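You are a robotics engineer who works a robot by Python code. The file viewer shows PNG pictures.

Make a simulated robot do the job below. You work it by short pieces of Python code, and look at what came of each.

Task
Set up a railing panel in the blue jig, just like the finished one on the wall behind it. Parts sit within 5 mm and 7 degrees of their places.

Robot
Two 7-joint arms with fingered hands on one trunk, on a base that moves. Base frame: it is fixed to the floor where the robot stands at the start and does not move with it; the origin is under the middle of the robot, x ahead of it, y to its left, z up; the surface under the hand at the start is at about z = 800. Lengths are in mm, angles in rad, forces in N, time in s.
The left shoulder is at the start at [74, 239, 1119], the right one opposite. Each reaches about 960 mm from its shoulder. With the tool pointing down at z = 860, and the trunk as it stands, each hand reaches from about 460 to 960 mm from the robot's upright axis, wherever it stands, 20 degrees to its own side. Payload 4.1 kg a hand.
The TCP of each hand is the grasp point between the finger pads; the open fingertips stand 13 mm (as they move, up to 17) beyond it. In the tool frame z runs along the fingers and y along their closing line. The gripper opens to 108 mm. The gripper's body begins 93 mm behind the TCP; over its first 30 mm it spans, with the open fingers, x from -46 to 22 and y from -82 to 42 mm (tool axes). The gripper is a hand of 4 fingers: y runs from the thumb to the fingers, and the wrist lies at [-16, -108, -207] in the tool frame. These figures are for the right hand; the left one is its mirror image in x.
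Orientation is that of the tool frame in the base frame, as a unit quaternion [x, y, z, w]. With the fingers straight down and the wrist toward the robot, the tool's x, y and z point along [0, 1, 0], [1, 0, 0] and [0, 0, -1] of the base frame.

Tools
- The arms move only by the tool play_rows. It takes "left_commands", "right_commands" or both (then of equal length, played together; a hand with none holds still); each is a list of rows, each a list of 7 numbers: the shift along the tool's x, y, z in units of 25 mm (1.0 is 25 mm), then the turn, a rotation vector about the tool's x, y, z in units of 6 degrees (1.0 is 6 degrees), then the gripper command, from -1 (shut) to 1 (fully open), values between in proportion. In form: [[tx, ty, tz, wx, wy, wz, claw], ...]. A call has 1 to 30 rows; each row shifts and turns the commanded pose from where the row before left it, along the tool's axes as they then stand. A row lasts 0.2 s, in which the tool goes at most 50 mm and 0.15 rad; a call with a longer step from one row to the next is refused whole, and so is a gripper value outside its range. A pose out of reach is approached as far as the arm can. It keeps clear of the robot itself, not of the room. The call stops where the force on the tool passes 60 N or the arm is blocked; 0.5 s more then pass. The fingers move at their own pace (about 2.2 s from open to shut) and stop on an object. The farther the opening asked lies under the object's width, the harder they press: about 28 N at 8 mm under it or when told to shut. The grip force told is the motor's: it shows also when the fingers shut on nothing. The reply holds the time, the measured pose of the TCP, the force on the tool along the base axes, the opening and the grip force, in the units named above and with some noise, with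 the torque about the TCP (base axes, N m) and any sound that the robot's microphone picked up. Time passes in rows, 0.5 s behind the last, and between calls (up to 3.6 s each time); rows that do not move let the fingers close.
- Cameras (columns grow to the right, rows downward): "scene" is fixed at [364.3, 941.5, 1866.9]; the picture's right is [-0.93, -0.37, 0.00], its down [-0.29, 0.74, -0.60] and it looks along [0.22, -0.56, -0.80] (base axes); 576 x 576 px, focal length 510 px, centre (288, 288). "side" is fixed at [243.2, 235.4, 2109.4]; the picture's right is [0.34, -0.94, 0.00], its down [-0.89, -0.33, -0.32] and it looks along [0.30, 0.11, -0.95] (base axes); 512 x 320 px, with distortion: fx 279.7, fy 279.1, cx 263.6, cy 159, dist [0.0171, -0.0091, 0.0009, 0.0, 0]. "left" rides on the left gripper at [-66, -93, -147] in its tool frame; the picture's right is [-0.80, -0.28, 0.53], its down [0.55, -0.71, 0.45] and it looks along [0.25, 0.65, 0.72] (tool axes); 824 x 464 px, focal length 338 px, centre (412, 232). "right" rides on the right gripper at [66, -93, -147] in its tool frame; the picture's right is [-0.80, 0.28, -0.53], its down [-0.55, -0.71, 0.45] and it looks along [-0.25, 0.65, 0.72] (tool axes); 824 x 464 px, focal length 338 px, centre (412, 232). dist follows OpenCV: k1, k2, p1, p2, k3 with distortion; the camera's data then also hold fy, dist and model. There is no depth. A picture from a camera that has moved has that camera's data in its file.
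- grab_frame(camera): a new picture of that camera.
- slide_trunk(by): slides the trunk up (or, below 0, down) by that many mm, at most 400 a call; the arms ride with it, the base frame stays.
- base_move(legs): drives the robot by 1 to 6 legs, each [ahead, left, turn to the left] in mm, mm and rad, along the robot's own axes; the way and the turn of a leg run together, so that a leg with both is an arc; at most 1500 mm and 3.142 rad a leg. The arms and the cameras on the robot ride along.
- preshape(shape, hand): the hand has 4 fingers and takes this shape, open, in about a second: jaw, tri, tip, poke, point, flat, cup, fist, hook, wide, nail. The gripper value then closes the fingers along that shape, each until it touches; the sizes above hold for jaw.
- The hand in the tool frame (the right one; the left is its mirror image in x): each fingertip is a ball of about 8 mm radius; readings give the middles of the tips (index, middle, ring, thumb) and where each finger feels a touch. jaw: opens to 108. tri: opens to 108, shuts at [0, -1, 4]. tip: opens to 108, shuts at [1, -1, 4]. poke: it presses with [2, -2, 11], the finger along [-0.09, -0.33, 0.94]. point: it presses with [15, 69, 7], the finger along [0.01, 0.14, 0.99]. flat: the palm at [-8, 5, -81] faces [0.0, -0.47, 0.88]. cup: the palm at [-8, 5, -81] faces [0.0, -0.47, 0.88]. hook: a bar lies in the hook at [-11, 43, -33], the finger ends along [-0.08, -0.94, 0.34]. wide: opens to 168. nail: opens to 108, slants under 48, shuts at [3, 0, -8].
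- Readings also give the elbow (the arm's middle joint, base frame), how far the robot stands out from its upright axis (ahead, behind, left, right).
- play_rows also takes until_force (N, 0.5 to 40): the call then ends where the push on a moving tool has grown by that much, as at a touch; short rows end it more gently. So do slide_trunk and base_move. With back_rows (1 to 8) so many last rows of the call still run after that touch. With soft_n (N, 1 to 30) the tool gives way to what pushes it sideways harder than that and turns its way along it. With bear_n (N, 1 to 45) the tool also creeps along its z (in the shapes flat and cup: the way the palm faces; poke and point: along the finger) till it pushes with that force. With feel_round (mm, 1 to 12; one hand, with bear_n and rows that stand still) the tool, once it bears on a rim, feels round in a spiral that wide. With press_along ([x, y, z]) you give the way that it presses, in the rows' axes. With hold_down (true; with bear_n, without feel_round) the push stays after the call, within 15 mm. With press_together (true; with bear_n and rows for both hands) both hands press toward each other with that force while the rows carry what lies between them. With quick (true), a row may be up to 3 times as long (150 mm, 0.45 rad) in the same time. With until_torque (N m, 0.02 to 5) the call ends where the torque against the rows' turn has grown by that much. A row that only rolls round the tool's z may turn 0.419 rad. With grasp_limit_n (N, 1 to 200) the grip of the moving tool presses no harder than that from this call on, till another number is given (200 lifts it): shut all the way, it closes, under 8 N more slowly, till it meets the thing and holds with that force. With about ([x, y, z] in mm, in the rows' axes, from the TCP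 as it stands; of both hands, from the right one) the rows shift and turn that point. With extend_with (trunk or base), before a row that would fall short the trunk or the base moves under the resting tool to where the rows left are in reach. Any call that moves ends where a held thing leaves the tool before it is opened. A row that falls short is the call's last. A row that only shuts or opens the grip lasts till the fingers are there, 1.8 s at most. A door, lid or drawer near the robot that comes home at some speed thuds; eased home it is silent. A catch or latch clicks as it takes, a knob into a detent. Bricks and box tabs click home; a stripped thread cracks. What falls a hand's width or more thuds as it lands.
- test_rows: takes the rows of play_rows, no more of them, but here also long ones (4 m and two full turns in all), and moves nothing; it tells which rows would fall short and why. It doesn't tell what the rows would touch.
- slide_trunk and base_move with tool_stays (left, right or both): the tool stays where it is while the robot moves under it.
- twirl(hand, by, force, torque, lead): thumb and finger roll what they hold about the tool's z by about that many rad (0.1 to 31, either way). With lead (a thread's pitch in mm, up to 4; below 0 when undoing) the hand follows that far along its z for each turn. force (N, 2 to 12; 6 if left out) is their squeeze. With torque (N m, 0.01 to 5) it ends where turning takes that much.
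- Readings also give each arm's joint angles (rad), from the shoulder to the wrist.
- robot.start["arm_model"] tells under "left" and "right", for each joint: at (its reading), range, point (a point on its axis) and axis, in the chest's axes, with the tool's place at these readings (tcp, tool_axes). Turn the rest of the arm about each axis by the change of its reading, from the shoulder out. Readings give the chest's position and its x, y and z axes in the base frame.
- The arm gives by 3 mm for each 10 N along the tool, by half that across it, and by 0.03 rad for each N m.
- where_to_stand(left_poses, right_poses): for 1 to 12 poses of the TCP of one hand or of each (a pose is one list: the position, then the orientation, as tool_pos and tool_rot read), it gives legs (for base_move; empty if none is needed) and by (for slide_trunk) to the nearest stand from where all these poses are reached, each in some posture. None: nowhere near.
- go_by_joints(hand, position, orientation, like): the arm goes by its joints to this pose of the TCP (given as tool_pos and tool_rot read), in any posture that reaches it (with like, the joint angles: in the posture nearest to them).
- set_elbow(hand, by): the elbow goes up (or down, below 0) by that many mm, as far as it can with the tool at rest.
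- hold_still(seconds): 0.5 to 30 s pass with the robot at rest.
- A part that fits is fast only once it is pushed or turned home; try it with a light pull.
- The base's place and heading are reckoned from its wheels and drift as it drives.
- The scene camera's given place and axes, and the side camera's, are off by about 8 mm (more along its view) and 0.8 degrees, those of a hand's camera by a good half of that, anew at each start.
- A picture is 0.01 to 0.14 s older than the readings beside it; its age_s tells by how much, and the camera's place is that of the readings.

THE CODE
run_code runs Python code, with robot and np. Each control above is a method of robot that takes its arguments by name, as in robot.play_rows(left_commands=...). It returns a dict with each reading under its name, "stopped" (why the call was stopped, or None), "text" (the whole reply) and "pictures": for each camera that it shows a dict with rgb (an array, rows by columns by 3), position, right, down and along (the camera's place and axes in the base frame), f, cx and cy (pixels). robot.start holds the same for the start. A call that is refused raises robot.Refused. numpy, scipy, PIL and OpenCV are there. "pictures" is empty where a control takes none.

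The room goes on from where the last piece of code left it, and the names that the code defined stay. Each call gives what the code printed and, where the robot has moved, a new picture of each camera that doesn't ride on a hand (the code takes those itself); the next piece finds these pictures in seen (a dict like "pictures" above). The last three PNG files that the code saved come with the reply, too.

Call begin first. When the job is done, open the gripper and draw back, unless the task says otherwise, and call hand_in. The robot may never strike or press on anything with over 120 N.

Request:
begin()

```text
The code runs in /workdir/runs/start0.
time_s: 0.0
left_tool_pos: [480.8, 504.1, 1138.2]
left_tool_rot: [0.707, 0.707, -0.001, 0.0]
left_wrist_force: [1.1, 0.1, 0.1]
left_ft_torque: [-0.02, 0.02, 0.03]
left_width: 107.5
left_finger_force: 0.2
left_shape: jaw
left_fingertips: [[-8.3, 61.5, 4.4], [9.8, 59.8, 4.4], [28.2, 62.2, -0.1], [7.0, -60.8, 2.1]]
left_joint angles: [0.173, 1.555, 0.524, 2.126, 1.557, -1.628, 0.588]
left_elbow: [119.2, 619.6, 1134.4]
right_tool_pos: [666.8, -7.7, 1191.4]
right_tool_rot: [0.707, 0.707, -0.001, -0.001]
right_wrist_force: [-0.3, 0.5, -0.6]
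right_ft_torque: [-0.02, 0.01, 0.01]
right_width: 107.5
right_finger_force: 0.0
right_shape: jaw
right_fingertips: [[9.2, 60.7, 3.9], [-10.3, 61.9, 4.2], [-28.1, 62.1, -0.3], [-7.0, -60.7, 1.6]]
right_joint angles: [1.815, 0.686, -0.969, 1.309, -1.904, 1.686, -2.192]
right_elbow: [444.9, -313.4, 1280.7]
trunk travel left (down, up): [-625.0, 315.0]
robot x, y, heading: [0.3, 0.9, 0.003]
stands out: [749.0, 289.0, 694.0, 393.0]
chest position: [3.7, 2.3, 1118.4]
chest axes: [[1.0, 0.0, -0.0036], [0.0, 1.0, -0.0018], [0.0036, 0.0018, 1.0]]
at 0 s; pictures: scene, side
```

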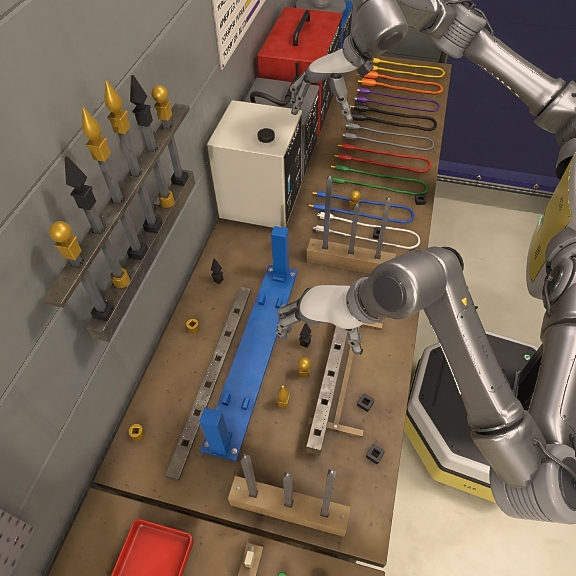

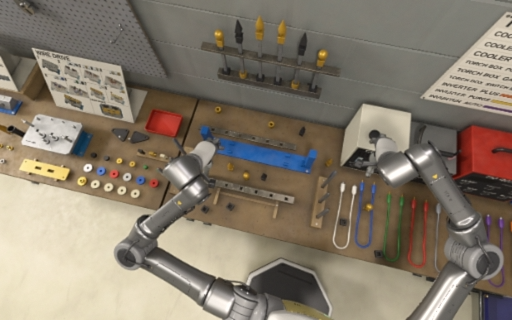

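```python
from PIL import Image
import cv2
print(robot.start.keys())
print(robot.start['arm_model'])
def save(p,name,scale=1,crop=None):
    im=Image.fromarray(p['rgb'] if isinstance(p,dict) else p)
    if crop: im=im.crop(crop)
    if scale!=1: im=im.resize((int(im.width*scale),int(im.height*scale)),Image.LANCZOS)
    im.save(name)
r=robot.grab_frame(camera='left'); print(r.keys()); L=r['pictures']['left']
print({k:v for k,v in L.items() if k!='rgb'})
R=robot.grab_frame(camera='right')['pictures']['right']
S=robot.grab_frame(camera='scene')['pictures']['scene']
save(L,'l.png',1.5);save(R,'r.png',1.5);save(S,'s.png',3,(20,50,460,576))
```

```text
dict_keys(['stopped', 'text', 'time_s', 'left_tool_pos', 'left_tool_rot', 'left_wrist_force', 'left_ft_torque', 'left_width', 'left_finger_force', 'left_shape', 'left_fingertips', 'left_joint angles', 'left_elbow', 'right_tool_pos', 'right_tool_rot', 'right_wrist_force', 'right_ft_torque', 'right_width', 'right_finger_force', 'right_shape', 'right_fingertips', 'right_joint angles', 'right_elbow', 'trunk travel left (down, up)', 'robot x, y, heading', 'stands out', 'chest position', 'chest axes', 'pictures', 'arm_model'])
{'left': {'at': [0.17296, 1.55526, 0.52412, 2.12511, 1.55648, -1.62804, 0.58853], 'range': [[-1.15192, 2.96706], [-0.40143, 2.56563], [-2.56563, 2.56563], [0.03491, 2.51327], [-2.86234, 2.86234], [-2.00713, 2.00713], [-3.00197, 3.00197]], 'point': [[65.9, 163.6, 0.8], [69.7, 237.1, 1.3], [75.8, 351.8, 0.3], [114.4, 618.3, 18.0], [194.6, 585.8, 86.2], [363.8, 515.2, 231.3], [397.2, 515.4, 187.6]], 'axis': [[0.0011, -0.9548, -0.2973], [0.9845, -0.0511, 0.1678], [-0.0534, -0.9985, 0.009], [0.6373, -0.041, -0.7695], [-0.6256, 0.5556, -0.5477], [-0.4409, -0.8309, -0.3394], [-0.6068, -0.0026, 0.7948]], 'slides': [False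, False, False, False, False, False, False], 'tcp': [473.3, 499.7, 25.0], 'tool_axes': [[-0.0005, 1.0, 0.0029], [1.0, 0.0005, 0.0063], [0.0063, 0.0029, -1.0]]}, 'right': {'at': [1.81444, 0.68591, -0.96918, 1.30882, -1.90346, 1.68616, -2.19283], 'range': [[-1.15192, 2.96706], [-0.40143, 2.56563], [-2.56563, 2.56563], [0.03491, 2.51327], [-2.86234, 2.86234], [-2.00713, 2.00713], [-3.00197, 3.00197]], 'point': [[65.9, -167.7, 0.2], [87.0, -233.4, 26.0], [190.1, -267.2, 63.6], [435.9, -317.2, 163.1], [503.1, -248.5, 217.0], [548.6, -29.4, 284.9], [582.0, -29.3, 241.2]], 'axis': [[-0.0011, -0.9559, 0.2938], [0.2446, -0.2851, -0.9268], [0.8979, -0.2941, 0.3274], [-0.4087, -0.2813, 0.8682], [0.3902, 0.8061, 0.4449], [-0.6464, 0.584, -0.4912], [0.6064, 0.0024, -0.7951]], 'slides': [False, False, False, False, False, False, False], 'tcp': [658.0, -12.6, 78.6], 'tool_axes': [[-0.0003, 1.0, 0.0029], [1.0, 0.0003, 0.0058], [0.0058, 0.0029, -1.0]]}}
dict_keys(['stopped', 'text', 'taken', 'pictures'])
{'position': array([ 390.2,  438.9, 1286.4]), 'right': array([-0.2824, -0.7983, -0.5319]), 'down': array([-0.7058,  0.5484, -0.4484]), 'along': array([ 0.6497,  0.2487, -0.7183]), 'f': 337.9, 'cx': 412.0, 'cy': 232.0, 'age_s': 0.123}
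at 0 s; pictures: l.png, r.png, s.png
```

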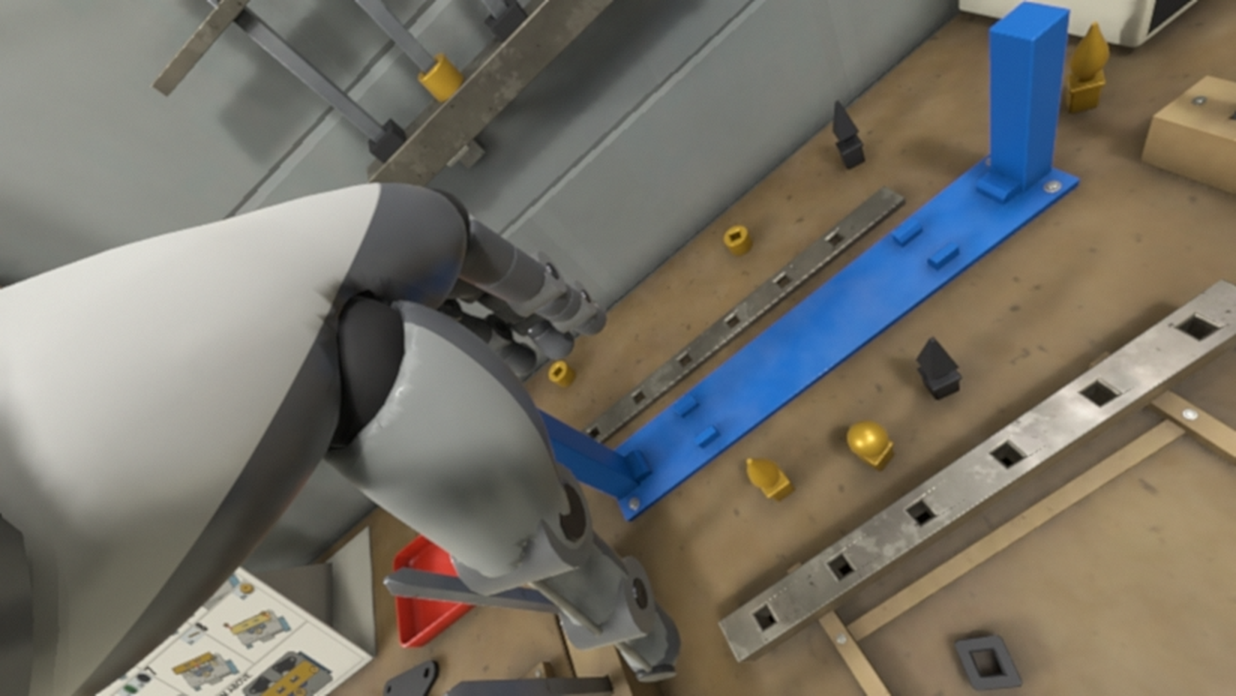

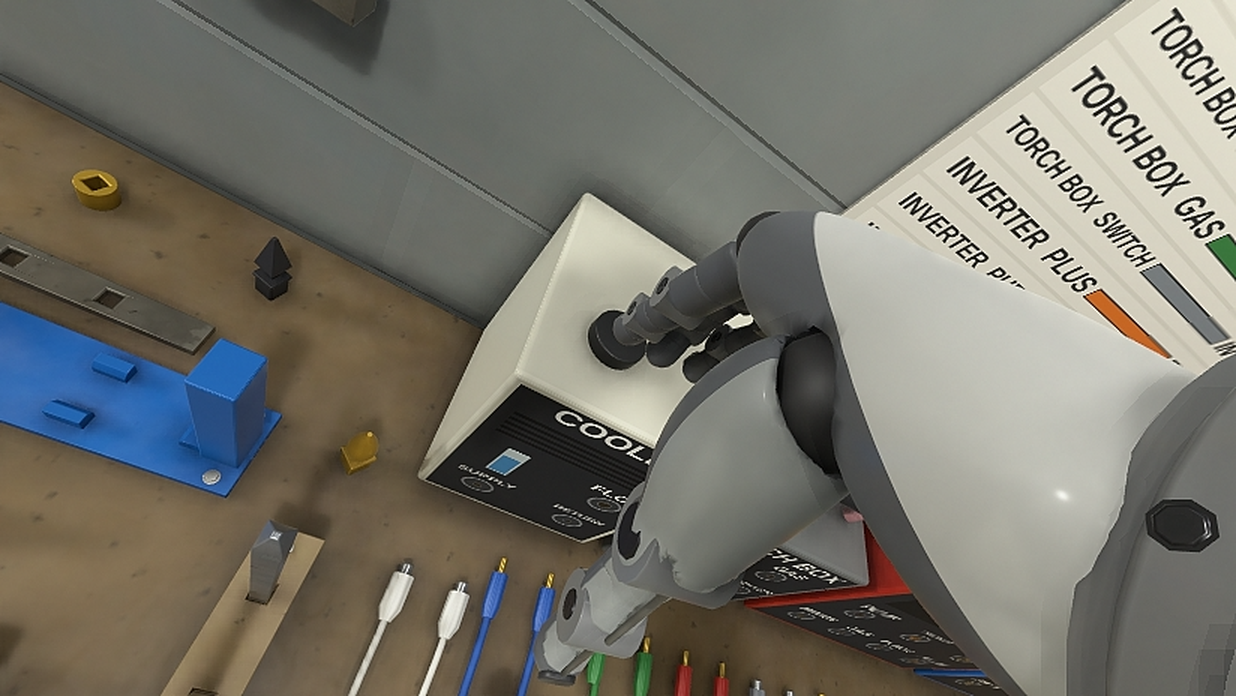

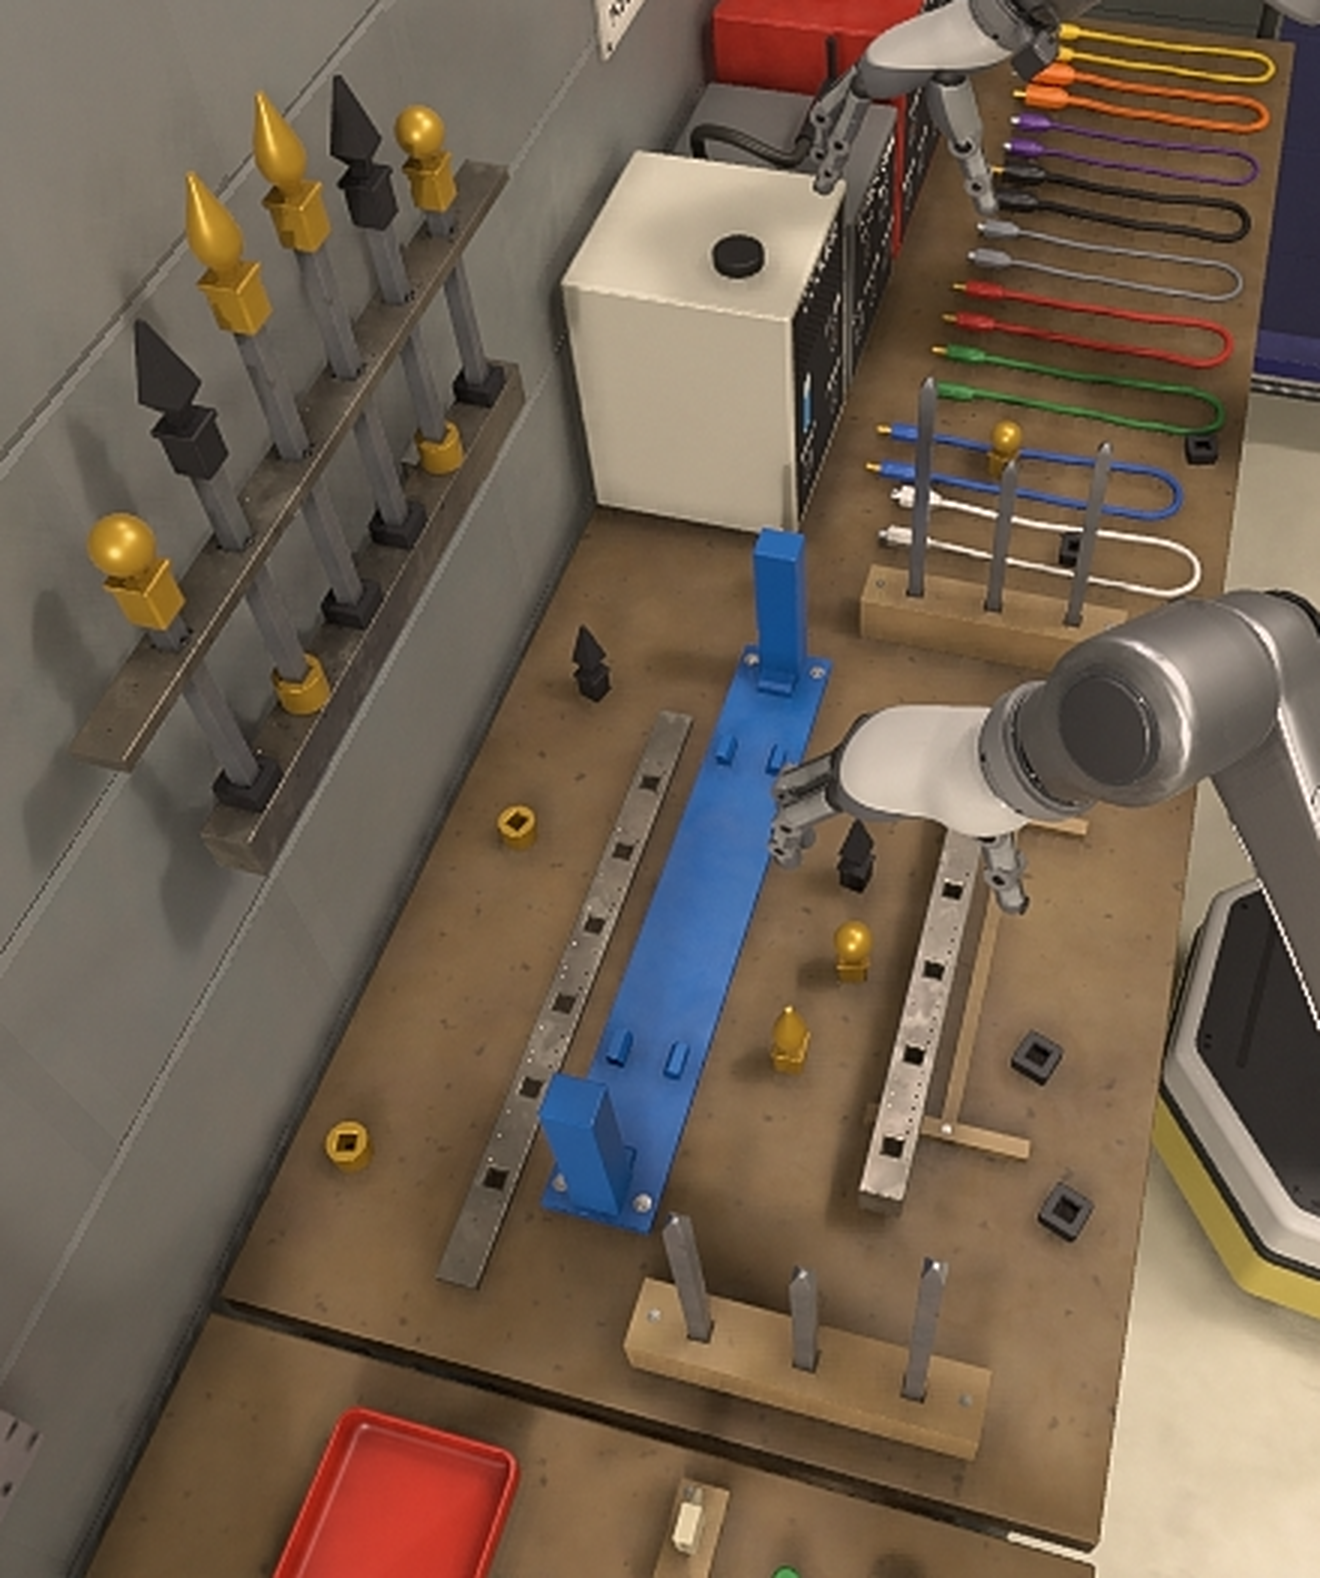

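```python
import time
from scipy.spatial.transform import Rotation as Rot
np.set_printoptions(precision=1,suppress=True,linewidth=160)
def ray(p,u,v):
    fy=p.get('fy',p['f'])
    x=(u-p['cx'])/p['f'];y=(v-p['cy'])/fy
    if 'dist' in p:
        K=np.array([[p['f'],0,p['cx']],[0,fy,p['cy']],[0,0,1]])
        x,y=cv2.undistortPoints(np.array([[[u,v]]],float),K,np.array(p['dist'],float))[0,0]
    d=np.array(p['right'])*x+np.array(p['down'])*y+np.array(p['along'])
    return np.array(p['position'],float),d/np.linalg.norm(d)
def onz(p,u,v,z):
    o,d=ray(p,u,v); return o+d*(z-o[2])/d[2]
def proj(p,P):
    P=np.atleast_2d(P)-np.array(p['position'])
    x=P@np.array(p['right']);y=P@np.array(p['down']);z=P@np.array(p['along'])
    return np.c_[p['cx']+p['f']*x/z,p['cy']+p.get('fy',p['f'])*y/z]
def tri(obs):
    A=np.zeros((3,3));b=np.zeros(3);rs=[]
    for p,u,v in obs:
        o,d=ray(p,u,v);M=np.eye(3)-np.outer(d,d);A+=M;b+=M@o;rs.append((o,M))
    X=np.linalg.solve(A,b)
    return X,[round(float(np.linalg.norm(M@(X-o))),1) for o,M in rs]
def s3(u,v): return (u/3+20,v/3+50)
for n,(u,v) in dict(jigL1=(543,1203),jigL2=(651,1228),jigR2=(832,660),jigR1=(745,645),benchFL=(1100,1545),benchBL=(220,1300),benchBR=(595,510),benchFR=(1290,45),top1=(437,1278),top2=(693,716),c1=(347,1150),c2=(517,830),k1=(1037,1060),k2=(1065,1215),k3=(1200,450),k4=(1072,552),ball2=(1000,470),spear1=(593,690),spear2=(853,880),ball1=(852,970),fl1=(790,1062)).items():
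    print(n,onz(S,*s3(u,v),800))
D=robot.grab_frame(camera='side')['pictures']['side'];save(D,'d.png',4,(150,0,450,260))
print({k:v for k,v in D.items() if k!='rgb'})
save(S,'s.png',5,(30,60,230,350))
```

```text
jigL1 [672.7 661.1 800. ]
jigL2 [594.6 649.1 800. ]
jigR2 [659.5 127.2 800. ]
jigR1 [738.8 139.8 800. ]
benchFL [252.9 725.  800. ]
benchBL [845.4 800.8 800. ]
benchBR [940.4  36.8 800. ]
benchFR [  473.4 -1055.1   800. ]
top1 [716.1 733.9 800. ]
top2 [749.7 230.5 800. ]
c1 [821.5 678.6 800. ]
c2 [836.7 391.6 800. ]
k1 [380.  429.5 800. ]
k2 [329.  534.2 800. ]
k3 [ 413.1 -262.   800. ]
k4 [494.9 -79.7 800. ]
ball2 [ 591.2 -160.8  800. ]
spear1 [843.6 236.7 800. ]
spear2 [562.  334.4 800. ]
ball1 [534.5 410.3 800. ]
fl1 [550.7 498.8 800. ]
{'position': array([ 243.2,  235.4, 2109.4]), 'right': array([ 0.3, -0.9,  0. ]), 'down': array([-0.9, -0.3, -0.3]), 'along': array([ 0.3,  0.1, -0.9]), 'f': 279.7, 'cx': 263.6, 'cy': 159.0, 'fy': 279.1, 'dist': array([ 0., -0.,  0.,  0.,  0.]), 'model': 'radial', 'age_s': 0.099}
at 0 s; pictures: d.png, s.png
```

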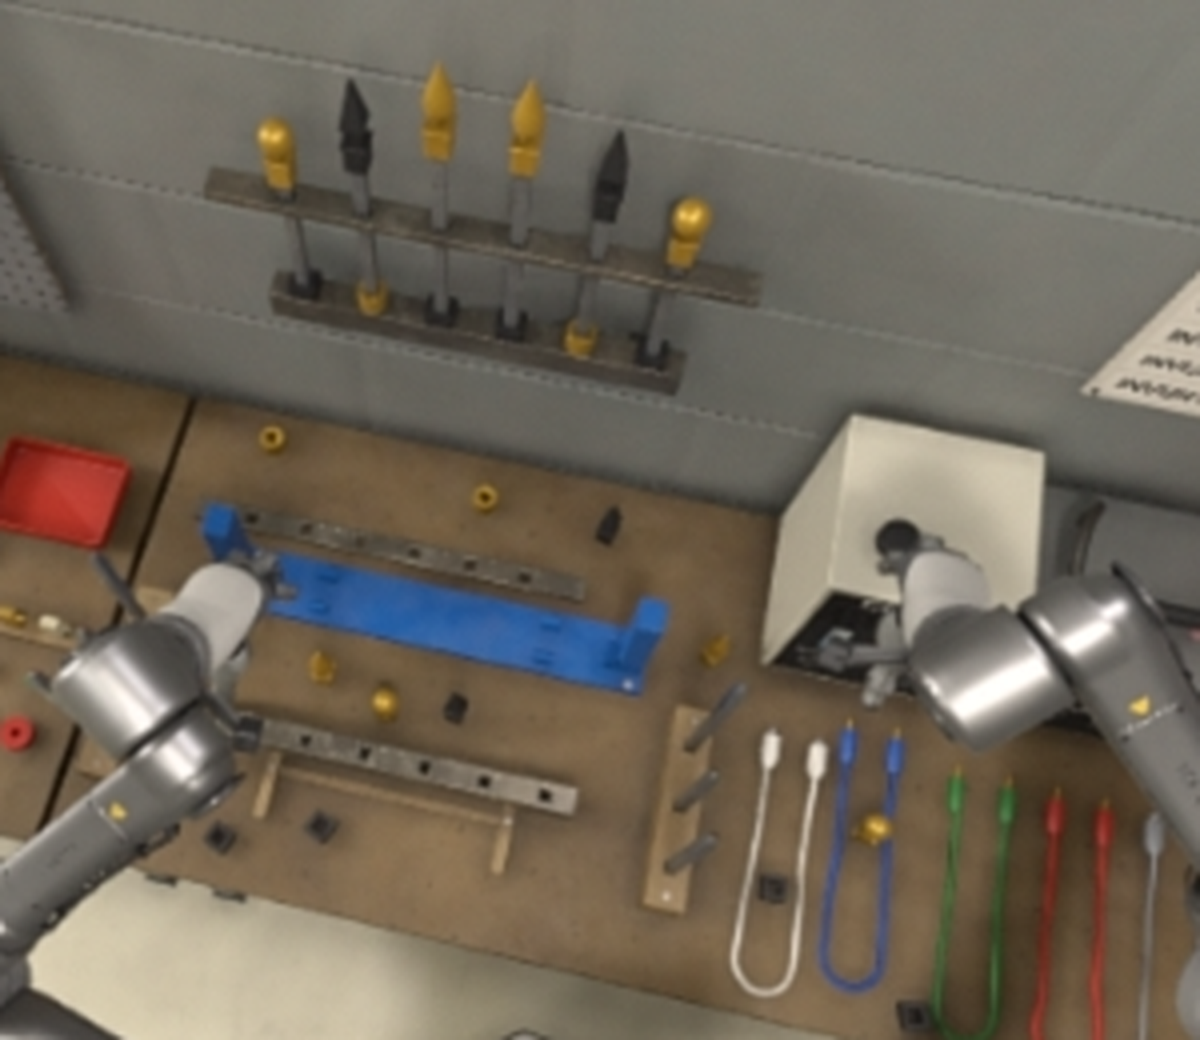

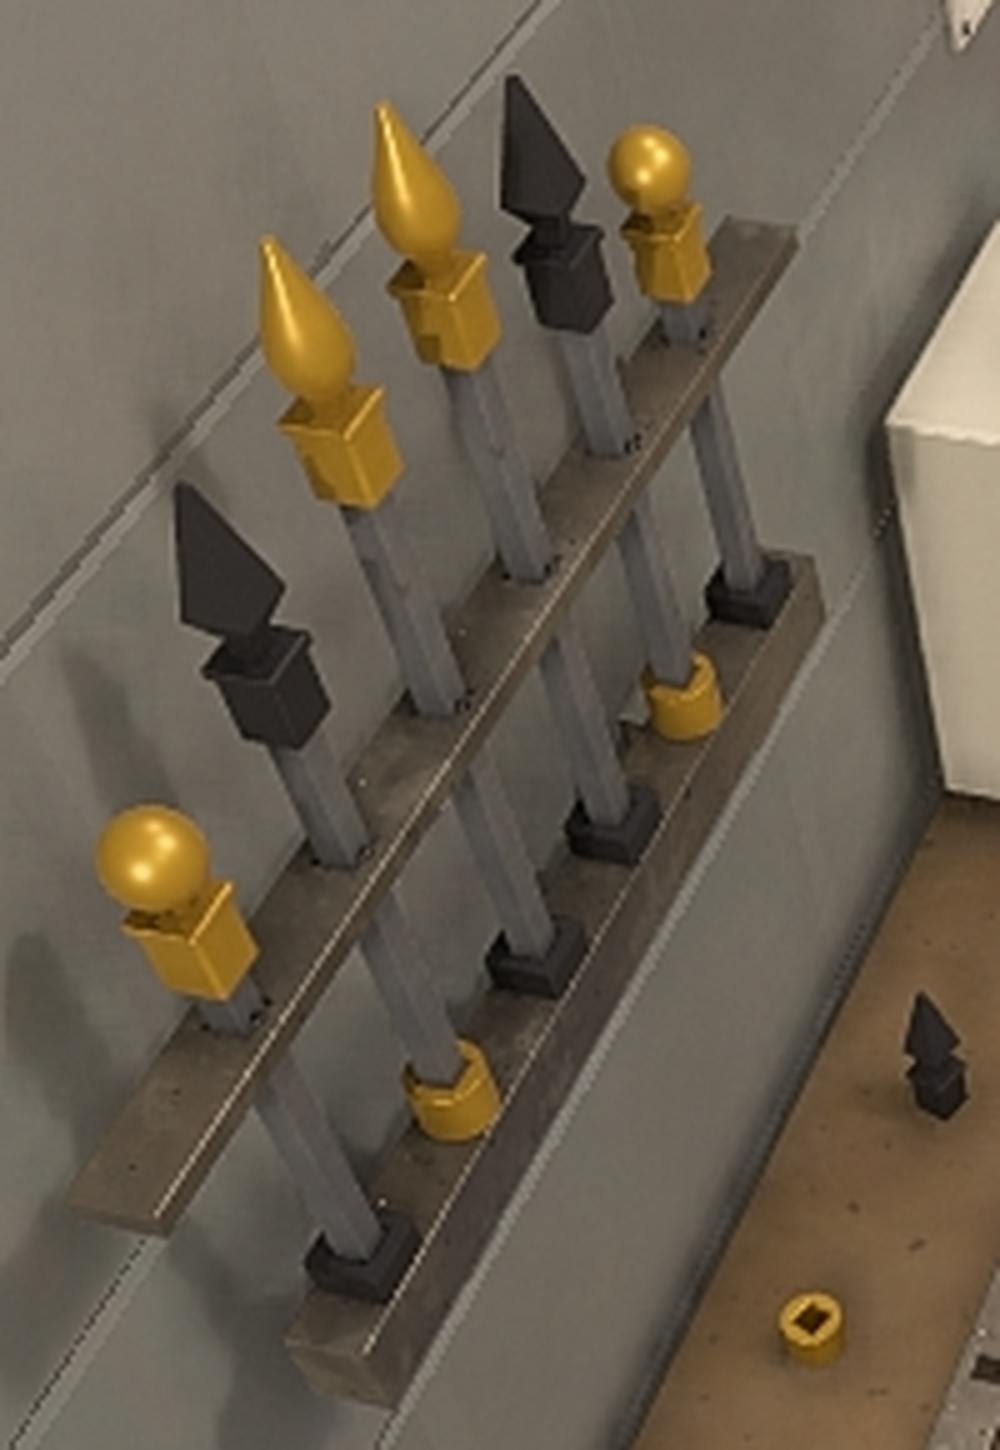

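```python
ST={}
def upd(r):
    for k,v in r.items():
        if k not in('pictures','text'): ST[k]=v
    return r
upd(robot.start)
def pose(h):
    return np.array(ST[h+'_tool_pos'],float),Rot.from_quat(ST[h+'_tool_rot']).as_matrix()
r=upd(robot.base_move(legs=[[0,0,0.121],[-10,300,0]]))
print(r['text'])
for i in range(4):
    r=upd(robot.hold_still(seconds=0.5)); print(r['left_tool_pos'],r['left_tool_rot'],r['right_tool_pos'],r['right_tool_rot'],r['left_wrist_force'],r['robot x, y, heading'])
L=robot.grab_frame(camera='left')['pictures']['left'];R=robot.grab_frame(camera='right')['pictures']['right']
save(L,'l.png',1.5);save(R,'r.png',1.5)
print(repr(L['position']),L['right'].tolist())
```

```text
time_s: 3.1
left_tool_pos: [374.6, 855.2, 1137.0]
left_tool_rot: [0.664, 0.748, -0.001, 0.001]
left_wrist_force: [-0.1, 0.0, -0.4]
left_ft_torque: [0.0, -0.03, 0.02]
left_width: 107.5
left_finger_force: 0.1
left_shape: jaw
left_fingertips: [[-8.3, 61.5, 4.4], [10.2, 61.9, 4.4], [28.2, 62.2, -0.1], [7.0, -60.8, 2.1]]
left_joint angles: [0.173, 1.555, 0.525, 2.122, 1.557, -1.628, 0.588]
left_elbow: [0.3, 924.5, 1136.0]
right_tool_pos: [618.1, 367.0, 1191.8]
right_tool_rot: [0.664, 0.747, -0.003, 0.0]
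right_wrist_force: [0.1, 0.2, -0.1]
right_ft_torque: [-0.03, 0.01, 0.03]
right_width: 107.5
right_finger_force: 0.2
right_shape: jaw
right_fingertips: [[9.2, 60.7, 3.9], [-10.3, 61.9, 4.2], [-28.1, 62.1, -0.3], [-7.0, -60.7, 1.6]]
right_joint angles: [1.815, 0.684, -0.97, 1.307, -1.902, 1.688, -2.194]
right_elbow: [426.3, 33.4, 1279.8]
trunk travel left (down, up): [-625.0, 315.0]
robot x, y, heading: [-47.4, 297.2, 0.113]
stands out: [748.0, 289.0, 695.0, 391.0]
chest position: [-40.7, 299.1, 1118.1]
chest axes: [[0.9931, 0.1174, -0.0036], [-0.1174, 0.9931, -0.0027], [0.0033, 0.0031, 1.0]]
[374.5, 853.0, 1137.9] [0.664, 0.748, -0.001, 0.0] [616.8, 365.3, 1191.9] [0.665, 0.747, -0.002, -0.001] [0.1, -1.0, 0.4] [-47.4, 297.1, 0.113]
[374.5, 852.8, 1137.9] [0.664, 0.748, -0.001, 0.0] [616.8, 365.0, 1192.0] [0.665, 0.747, -0.002, -0.001] [0.5, 0.0, -0.4] [-47.4, 297.1, 0.113]
[374.5, 852.8, 1138.0] [0.664, 0.748, -0.001, 0.0] [616.8, 365.0, 1192.0] [0.665, 0.747, -0.002, -0.001] [-0.2, 0.6, 0.2] [-47.4, 297.1, 0.113]
[374.5, 852.8, 1137.9] [0.664, 0.748, -0.001, 0.0] [616.8, 365.1, 1192.0] [0.665, 0.747, -0.002, -0.001] [-1.1, -0.2, -0.1] [-47.4, 297.1, 0.113]
array([ 290.7,  777.2, 1285.6]) [-0.188, -0.827, -0.5299]
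at 5 s; pictures: scene, side, l.png, r.png
```

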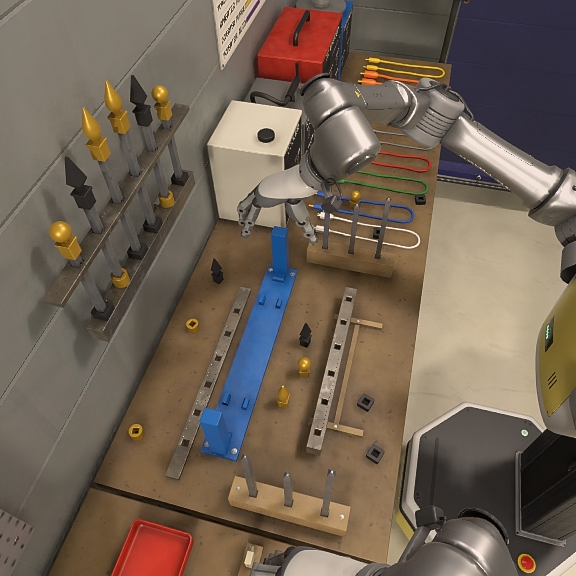

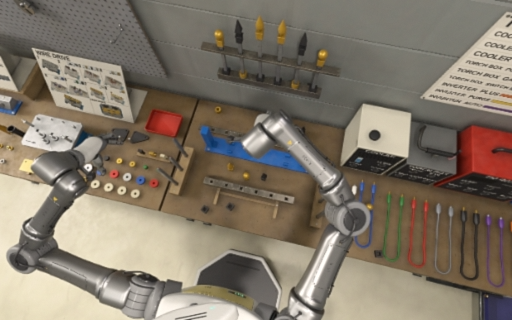

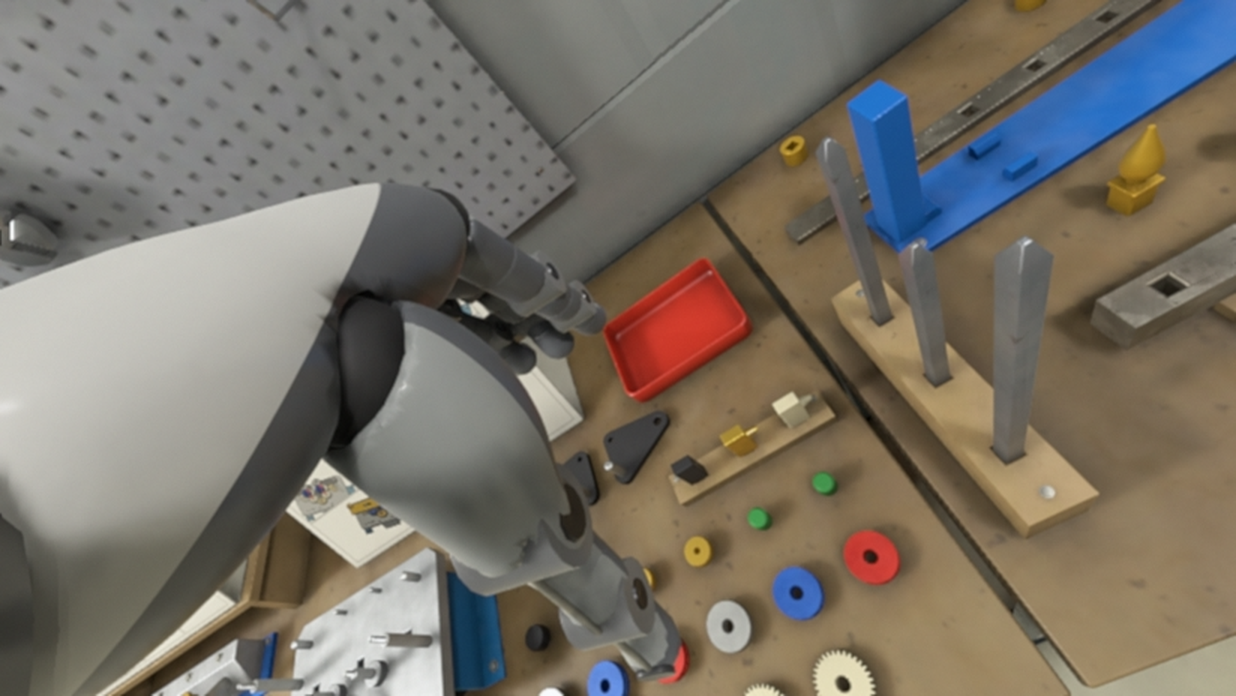

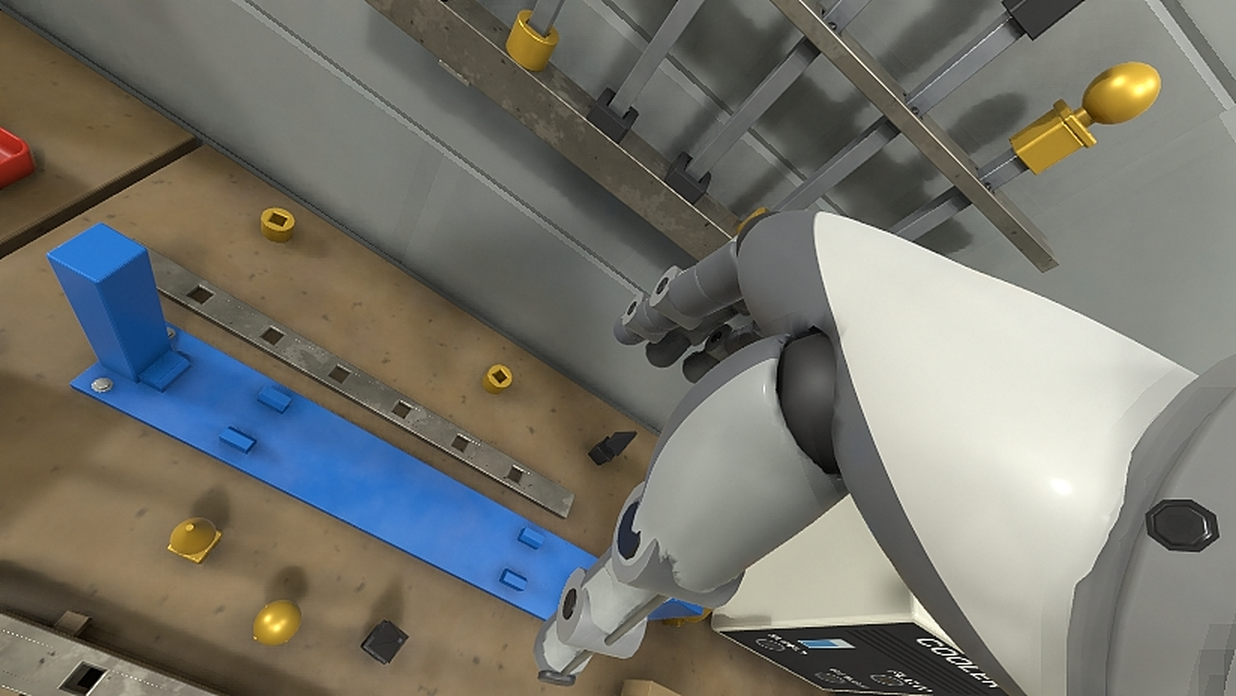

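```python
S=seen['scene'];D=seen['side']
TH=0.124
def Rz(a): return Rot.from_rotvec([0,0,a]).as_matrix()
def Rx(a): return Rot.from_rotvec([a,0,0]).as_matrix()
def Ry(a): return Rot.from_rotvec([0,a,0]).as_matrix()
RW=Rz(TH);OW=np.array([666.,394.,0])
def b2w(P): return (np.array(P)-OW)@RW
def w2b(P): return np.array(P)@RW.T+OW
def h15(p,u,v): return (p,u/1.5,v/1.5)
for n,o in dict(postL=[h15(L,878,100),h15(R,98,250),(S,*s3(574,1097))],
  barL1=[h15(L,829,140),(S,*s3(676,1215))],barL2=[h15(L,920,240),(S,*s3(802,1268))],barL3=[h15(L,1026,240),(S,*s3(935,1260))],
  c1=[h15(L,793,145),h15(R,277,220),(S,*s3(347,1140))],
  ballwall=[h15(R,1122,93),(S,*s3(420,130))],toprailwall=[h15(R,1058,264),(S,30+797/5,60+230/5)],
  goldwall=[h15(R,532,40),(S,*s3(302,690))]).items():
    X,e=tri(o);print(n,b2w(X),e)
for h in('left','right'): print(b2w(pose(h)[0]))
```

```text
postL [  5.5 251.  978.7] [5.2, 4.1, 6.5]
barL1 [ -99.6  337.5 1077.4] [2.3, 2.3]
barL2 [-167.5  337.8 1049.5] [1.1, 1.1]
barL3 [-233.3  339.5 1114.8] [3.1, 3.1]
c1 [185.5 266.3 836. ] [5.6, 5.0, 6.6]
ballwall [ 196.7 -162.3 1348.3] [0.5, 0.5]
toprailwall [ 179.1 -232.2 1280.7] [1.0, 1.0]
goldwall [ 194.8  115.8 1158.4] [3.7, 3.7]
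[-232.5  491.3 1137.9]
[ -52.4  -22.6 1192. ]
at 5 s; pictures: none, as the robot has not moved
```

```python
from scipy.spatial.transform import Slerp
G={'left':1.0,'right':1.0}
R0=np.array([[0,1,0],[1,0,0],[0,0,-1.]])  # columns: tool axes in W
def RD(yaw=0,pitch=0,roll=0):
    # yaw about up; pitch>0 : fingers swing forward (along tool y); roll about tool y
    return Rz(np.radians(yaw))@R0@Rx(np.radians(-pitch))@Ry(np.radians(roll))
def posew(h):
    p,Rm=pose(h);return b2w(p),RW.T@Rm
def claw(w): return float(np.clip(w/54-1,-1,1))
def mkrows(p0,Ra,path,g):
    rows=[];p,Rm=p0,Ra
    for (q,Q) in path:
        t=Rm.T@(q-p)/25; w=Rot.from_matrix(Rm.T@Q).as_rotvec()/np.radians(6)
        rows.append([*map(float,t),*map(float,w),float(g)]);p,Rm=q,Q
    return rows
def nsteps(p0,Ra,p1,Rb,step,rstep):
    return max(1,int(np.ceil(max(np.linalg.norm(p1-p0)/step,Rot.from_matrix(Ra.T@Rb).magnitude()/rstep))))
def interp(p0,Ra,p1,Rb,n,ease=True):
    rv=Rot.from_matrix(Ra.T@Rb).as_rotvec()
    if ease and n>=3:
        wts=np.ones(n+2);wts[0]=wts[-1]=0.3;wts[1]=wts[-2]=0.7
    else: wts=np.ones(n)
    s=np.cumsum(wts)/wts.sum()
    return [(p0+(p1-p0)*k,Ra@Rot.from_rotvec(rv*k).as_matrix()) for k in s]
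def plan(h,wps,step=35,rstep=0.11,ease=True):
    p,Rm=posew(h);p0,Ra=p,Rm;path=[]
    for q,Q in wps:
        q=p if q is None else np.array(q,float);Q=Rm if Q is None else Q
        path+=interp(p,Rm,q,Q,nsteps(p,Rm,q,Q,step,rstep),ease);p,Rm=q,Q
    return p0,Ra,path
def rep(h):
    p,Rm=posew(h)
    print(h,'p',p,'z',np.round(Rm[:,2],3).tolist(),'y',np.round(Rm[:,1],3).tolist(),'F',np.array(ST[h+'_wrist_force'])@RW,'w',ST[h+'_width'],'gf',ST[h+'_finger_force'],'elb',b2w(ST[h+'_elbow']),'q',np.round(ST[h+'_joint angles'],2).tolist())
def extra(r):
    known=('time_s','left_','right_','trunk tr','robot x','stands out','chest ')
    ls=[l for l in r['text'].split('\n') if not l.startswith(known) or 'touch' in l or 'mean' in l]
    if ls: print('  >>',' | '.join(ls))
def play(cmds,**kw):
    n=len(next(iter(cmds.values())))
    for i in range(0,n,30):
        r=upd(robot.play_rows(**{h+'_commands':v[i:i+30] for h,v in cmds.items()},**kw))
        extra(r)
        if r['stopped']: print('STOPPED',r['stopped']);break
    return r
def go(h,*wps,step=35,rstep=0.11,ease=True,quiet=False,**kw):
    p0,Ra,path=plan(h,wps,step,rstep,ease)
    r=play({h:mkrows(p0,Ra,path,G[h])},**kw)
    if not quiet: rep(h)
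    e=np.linalg.norm(posew(h)[0]-path[-1][0])
    if (r['stopped'] or e>8) and 'until_force' not in kw: raise RuntimeError('go stopped/short %s %.1f'%(r['stopped'],e))
    return r
def test(h,*wps):
    p,Rm=posew(h);path=[];q0,Q0=p,Rm
    for q,Q in wps:
        q=q0 if q is None else np.array(q,float);Q=Q0 if Q is None else Q;path.append((q,Q));q0,Q0=q,Q
    r=robot.test_rows(**{h+'_commands':mkrows(p,Rm,path,G[h])});print(r['text']);return r
SHOTS=[]
def shot(h,tag=''):
    p=dict(robot.grab_frame(camera=h)['pictures'][h]);p['cam']=h;p['tag']=tag;p['id']=len(SHOTS)
    if h in G: p['tcp']=pose(h)
    SHOTS.append(p);return p
print(RD(0,20)[:,2])
go('left',([-232,491,1260],RD(0)))
test('right',([-60,-100,1150],RD(0)),([-150,-200,1200],RD(0)))
```

```text
[ 0.3  0.  -0.9]
  >> left joints allow a turn about the tool's z of: [1.571, -1.92]
left p [-233.9  491.2 1262.1] z [0.003, -0.0, -1.0] y [1.0, 0.002, 0.003] F [ 0.6 -0.4 -0.1] w 107.5 gf 0.0 elb [-619.8  577.5 1275.8] q [0.38, 1.94, 0.32, 1.87, 1.87, -1.51, 0.5]
every row is in reach
right fingertips at the last pose, as now bent (base frame): [[602.0, 194.0, 1197.0], [605.0, 175.0, 1197.0], [607.0, 157.0, 1201.0], [483.0, 162.0, 1198.0]]
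at 7 s; pictures: scene, side
```

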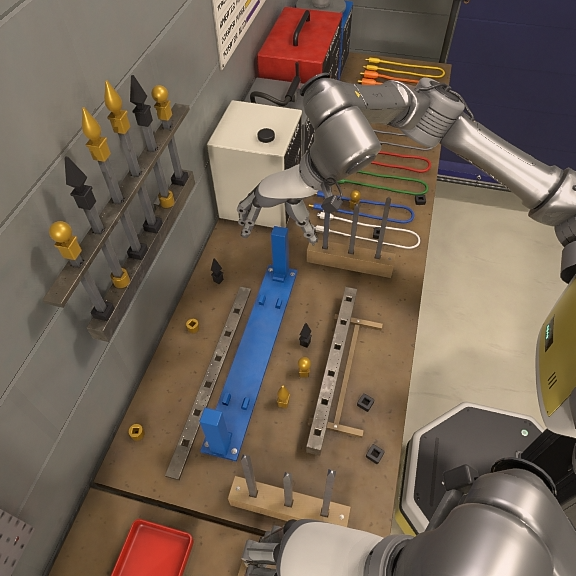

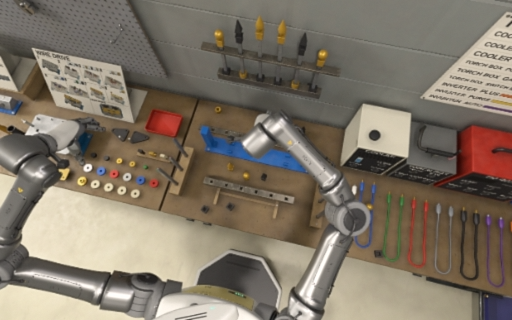

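```python
AM=robot.start['arm_model']
def chest():
    return b2w(ST['chest position']),RW.T@np.array(ST['chest axes']).T
def fk(h,q,ch=None):
    m=AM[h];Rm=np.eye(3);t=np.zeros(3);pts=[];axs=[]
    for i in range(7):
        a=np.array(m['axis'][i]);a=a/np.linalg.norm(a);p=np.array(m['point'][i])
        pts.append(Rm@p+t);axs.append(Rm@a)
        Q=Rot.from_rotvec(a*(q[i]-m['at'][i])).as_matrix()
        t=Rm@(p-Q@p)+t;Rm=Rm@Q
    c,C=ch or chest()
    return C@(Rm@np.array(m['tcp'])+t)+c,C@Rm@np.array(m['tool_axes']).T,np.array(pts)@C.T+c,np.array(axs)@C.T
for h in G:
    p,Rm,pts,ax=fk(h,ST[h+'_joint angles']);print(p,posew(h)[0]);print(pts)
def ik(h,p,Rm,q0=None,ch=None,it=80):
    q=np.array(ST[h+'_joint angles'] if q0 is None else q0,float);rg=np.array(AM[h]['range']);mid=rg.mean(1);hw=(rg[:,1]-rg[:,0])/2
    for k in range(it):
        a,A,pts,ax=fk(h,q,ch)
        e=np.r_[(np.array(p)-a)/300,Rot.from_matrix(Rm@A.T).as_rotvec()]
        J=np.r_[np.cross(ax,a-pts).T/300,ax.T]
        Ji=J.T@np.linalg.inv(J@J.T+1e-3*np.eye(6))
        dq=Ji@e+(np.eye(7)-Ji@J)@(-0.1*((q-mid)/hw)**5)*(k<it-10)
        dq*=min(1,0.25/np.abs(dq).max());q=np.clip(q+dq,rg[:,0]+.03,rg[:,1]-.03)
    return q,np.linalg.norm(e[:3])*300,np.linalg.norm(e[3:]),pts
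go('right',([-80,-120,1200],RD(0)));a=shot('right')
go('right',([-150,-280,1220],RD(0)));b=shot('right')
go('right',([-150,-430,1220],RD(0,-15)));c=shot('right')
save(a,'a.png',1.5);save(b,'b.png',1.5);save(c,'c.png',1.5)
```

```text
[-240.1  487.7 1262.6] [-233.9  491.2 1262.1]
[[-647.6  155.9 1117.6]
 [-639.   229.  1119.1]
 [-641.4  336.1 1160.4]
 [-622.9  579.4 1275.8]
 [-539.   554.6 1342.7]
 [-349.1  503.3 1469.1]
 [-315.8  503.5 1425.3]]
[ -56.5  -24.6 1193.6] [ -52.4  -22.6 1192. ]
[[-649.8 -175.4 1117.6]
 [-629.  -241.2 1143.4]
 [-526.  -275.6 1180.8]
 [-280.3 -327.  1279.6]
 [-212.3 -258.8 1333.2]
 [-164.8  -39.9 1400.6]
 [-131.6  -40.2 1356.7]]
  >> right joints allow a turn about the tool's z of: [1.92, -0.698]
right p [ -80.3 -119.7 1200.8] z [0.003, -0.003, -1.0] y [1.0, 0.002, 0.003] F [0.7 0.1 0.5] w 107.5 gf 0.1 elb [-313.6 -417.2 1275.8] q [1.74, 0.93, -0.92, 1.51, -1.82, 1.7, -2.24]
  >> right joints allow a turn about the tool's z of: [2.269, -0.524]
right p [-149.3 -280.8 1218.6] z [0.003, -0.003, -1.0] y [1.0, 0.003, 0.003] F [ 1.   0.5 -0.6] w 107.5 gf 0.0 elb [-418.4 -542.4 1261.8] q [1.6, 1.34, -0.79, 1.7, -1.64, 1.69, -2.42]
  >> right joints allow a turn about the tool's z of: [1.745, 0.0]
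right p [-150.3 -427.7 1219.8] z [-0.261, 0.008, -0.965] y [0.965, -0.0, -0.261] F [-0.2  0.4  0.2] w 107.5 gf 0.0 elb [-445.6 -562.8 1254.4] q [1.55, 1.44, -0.82, 1.32, -1.54, 1.84, -2.87]
at 14 s; pictures: scene, side, a.png, b.png, c.png
```

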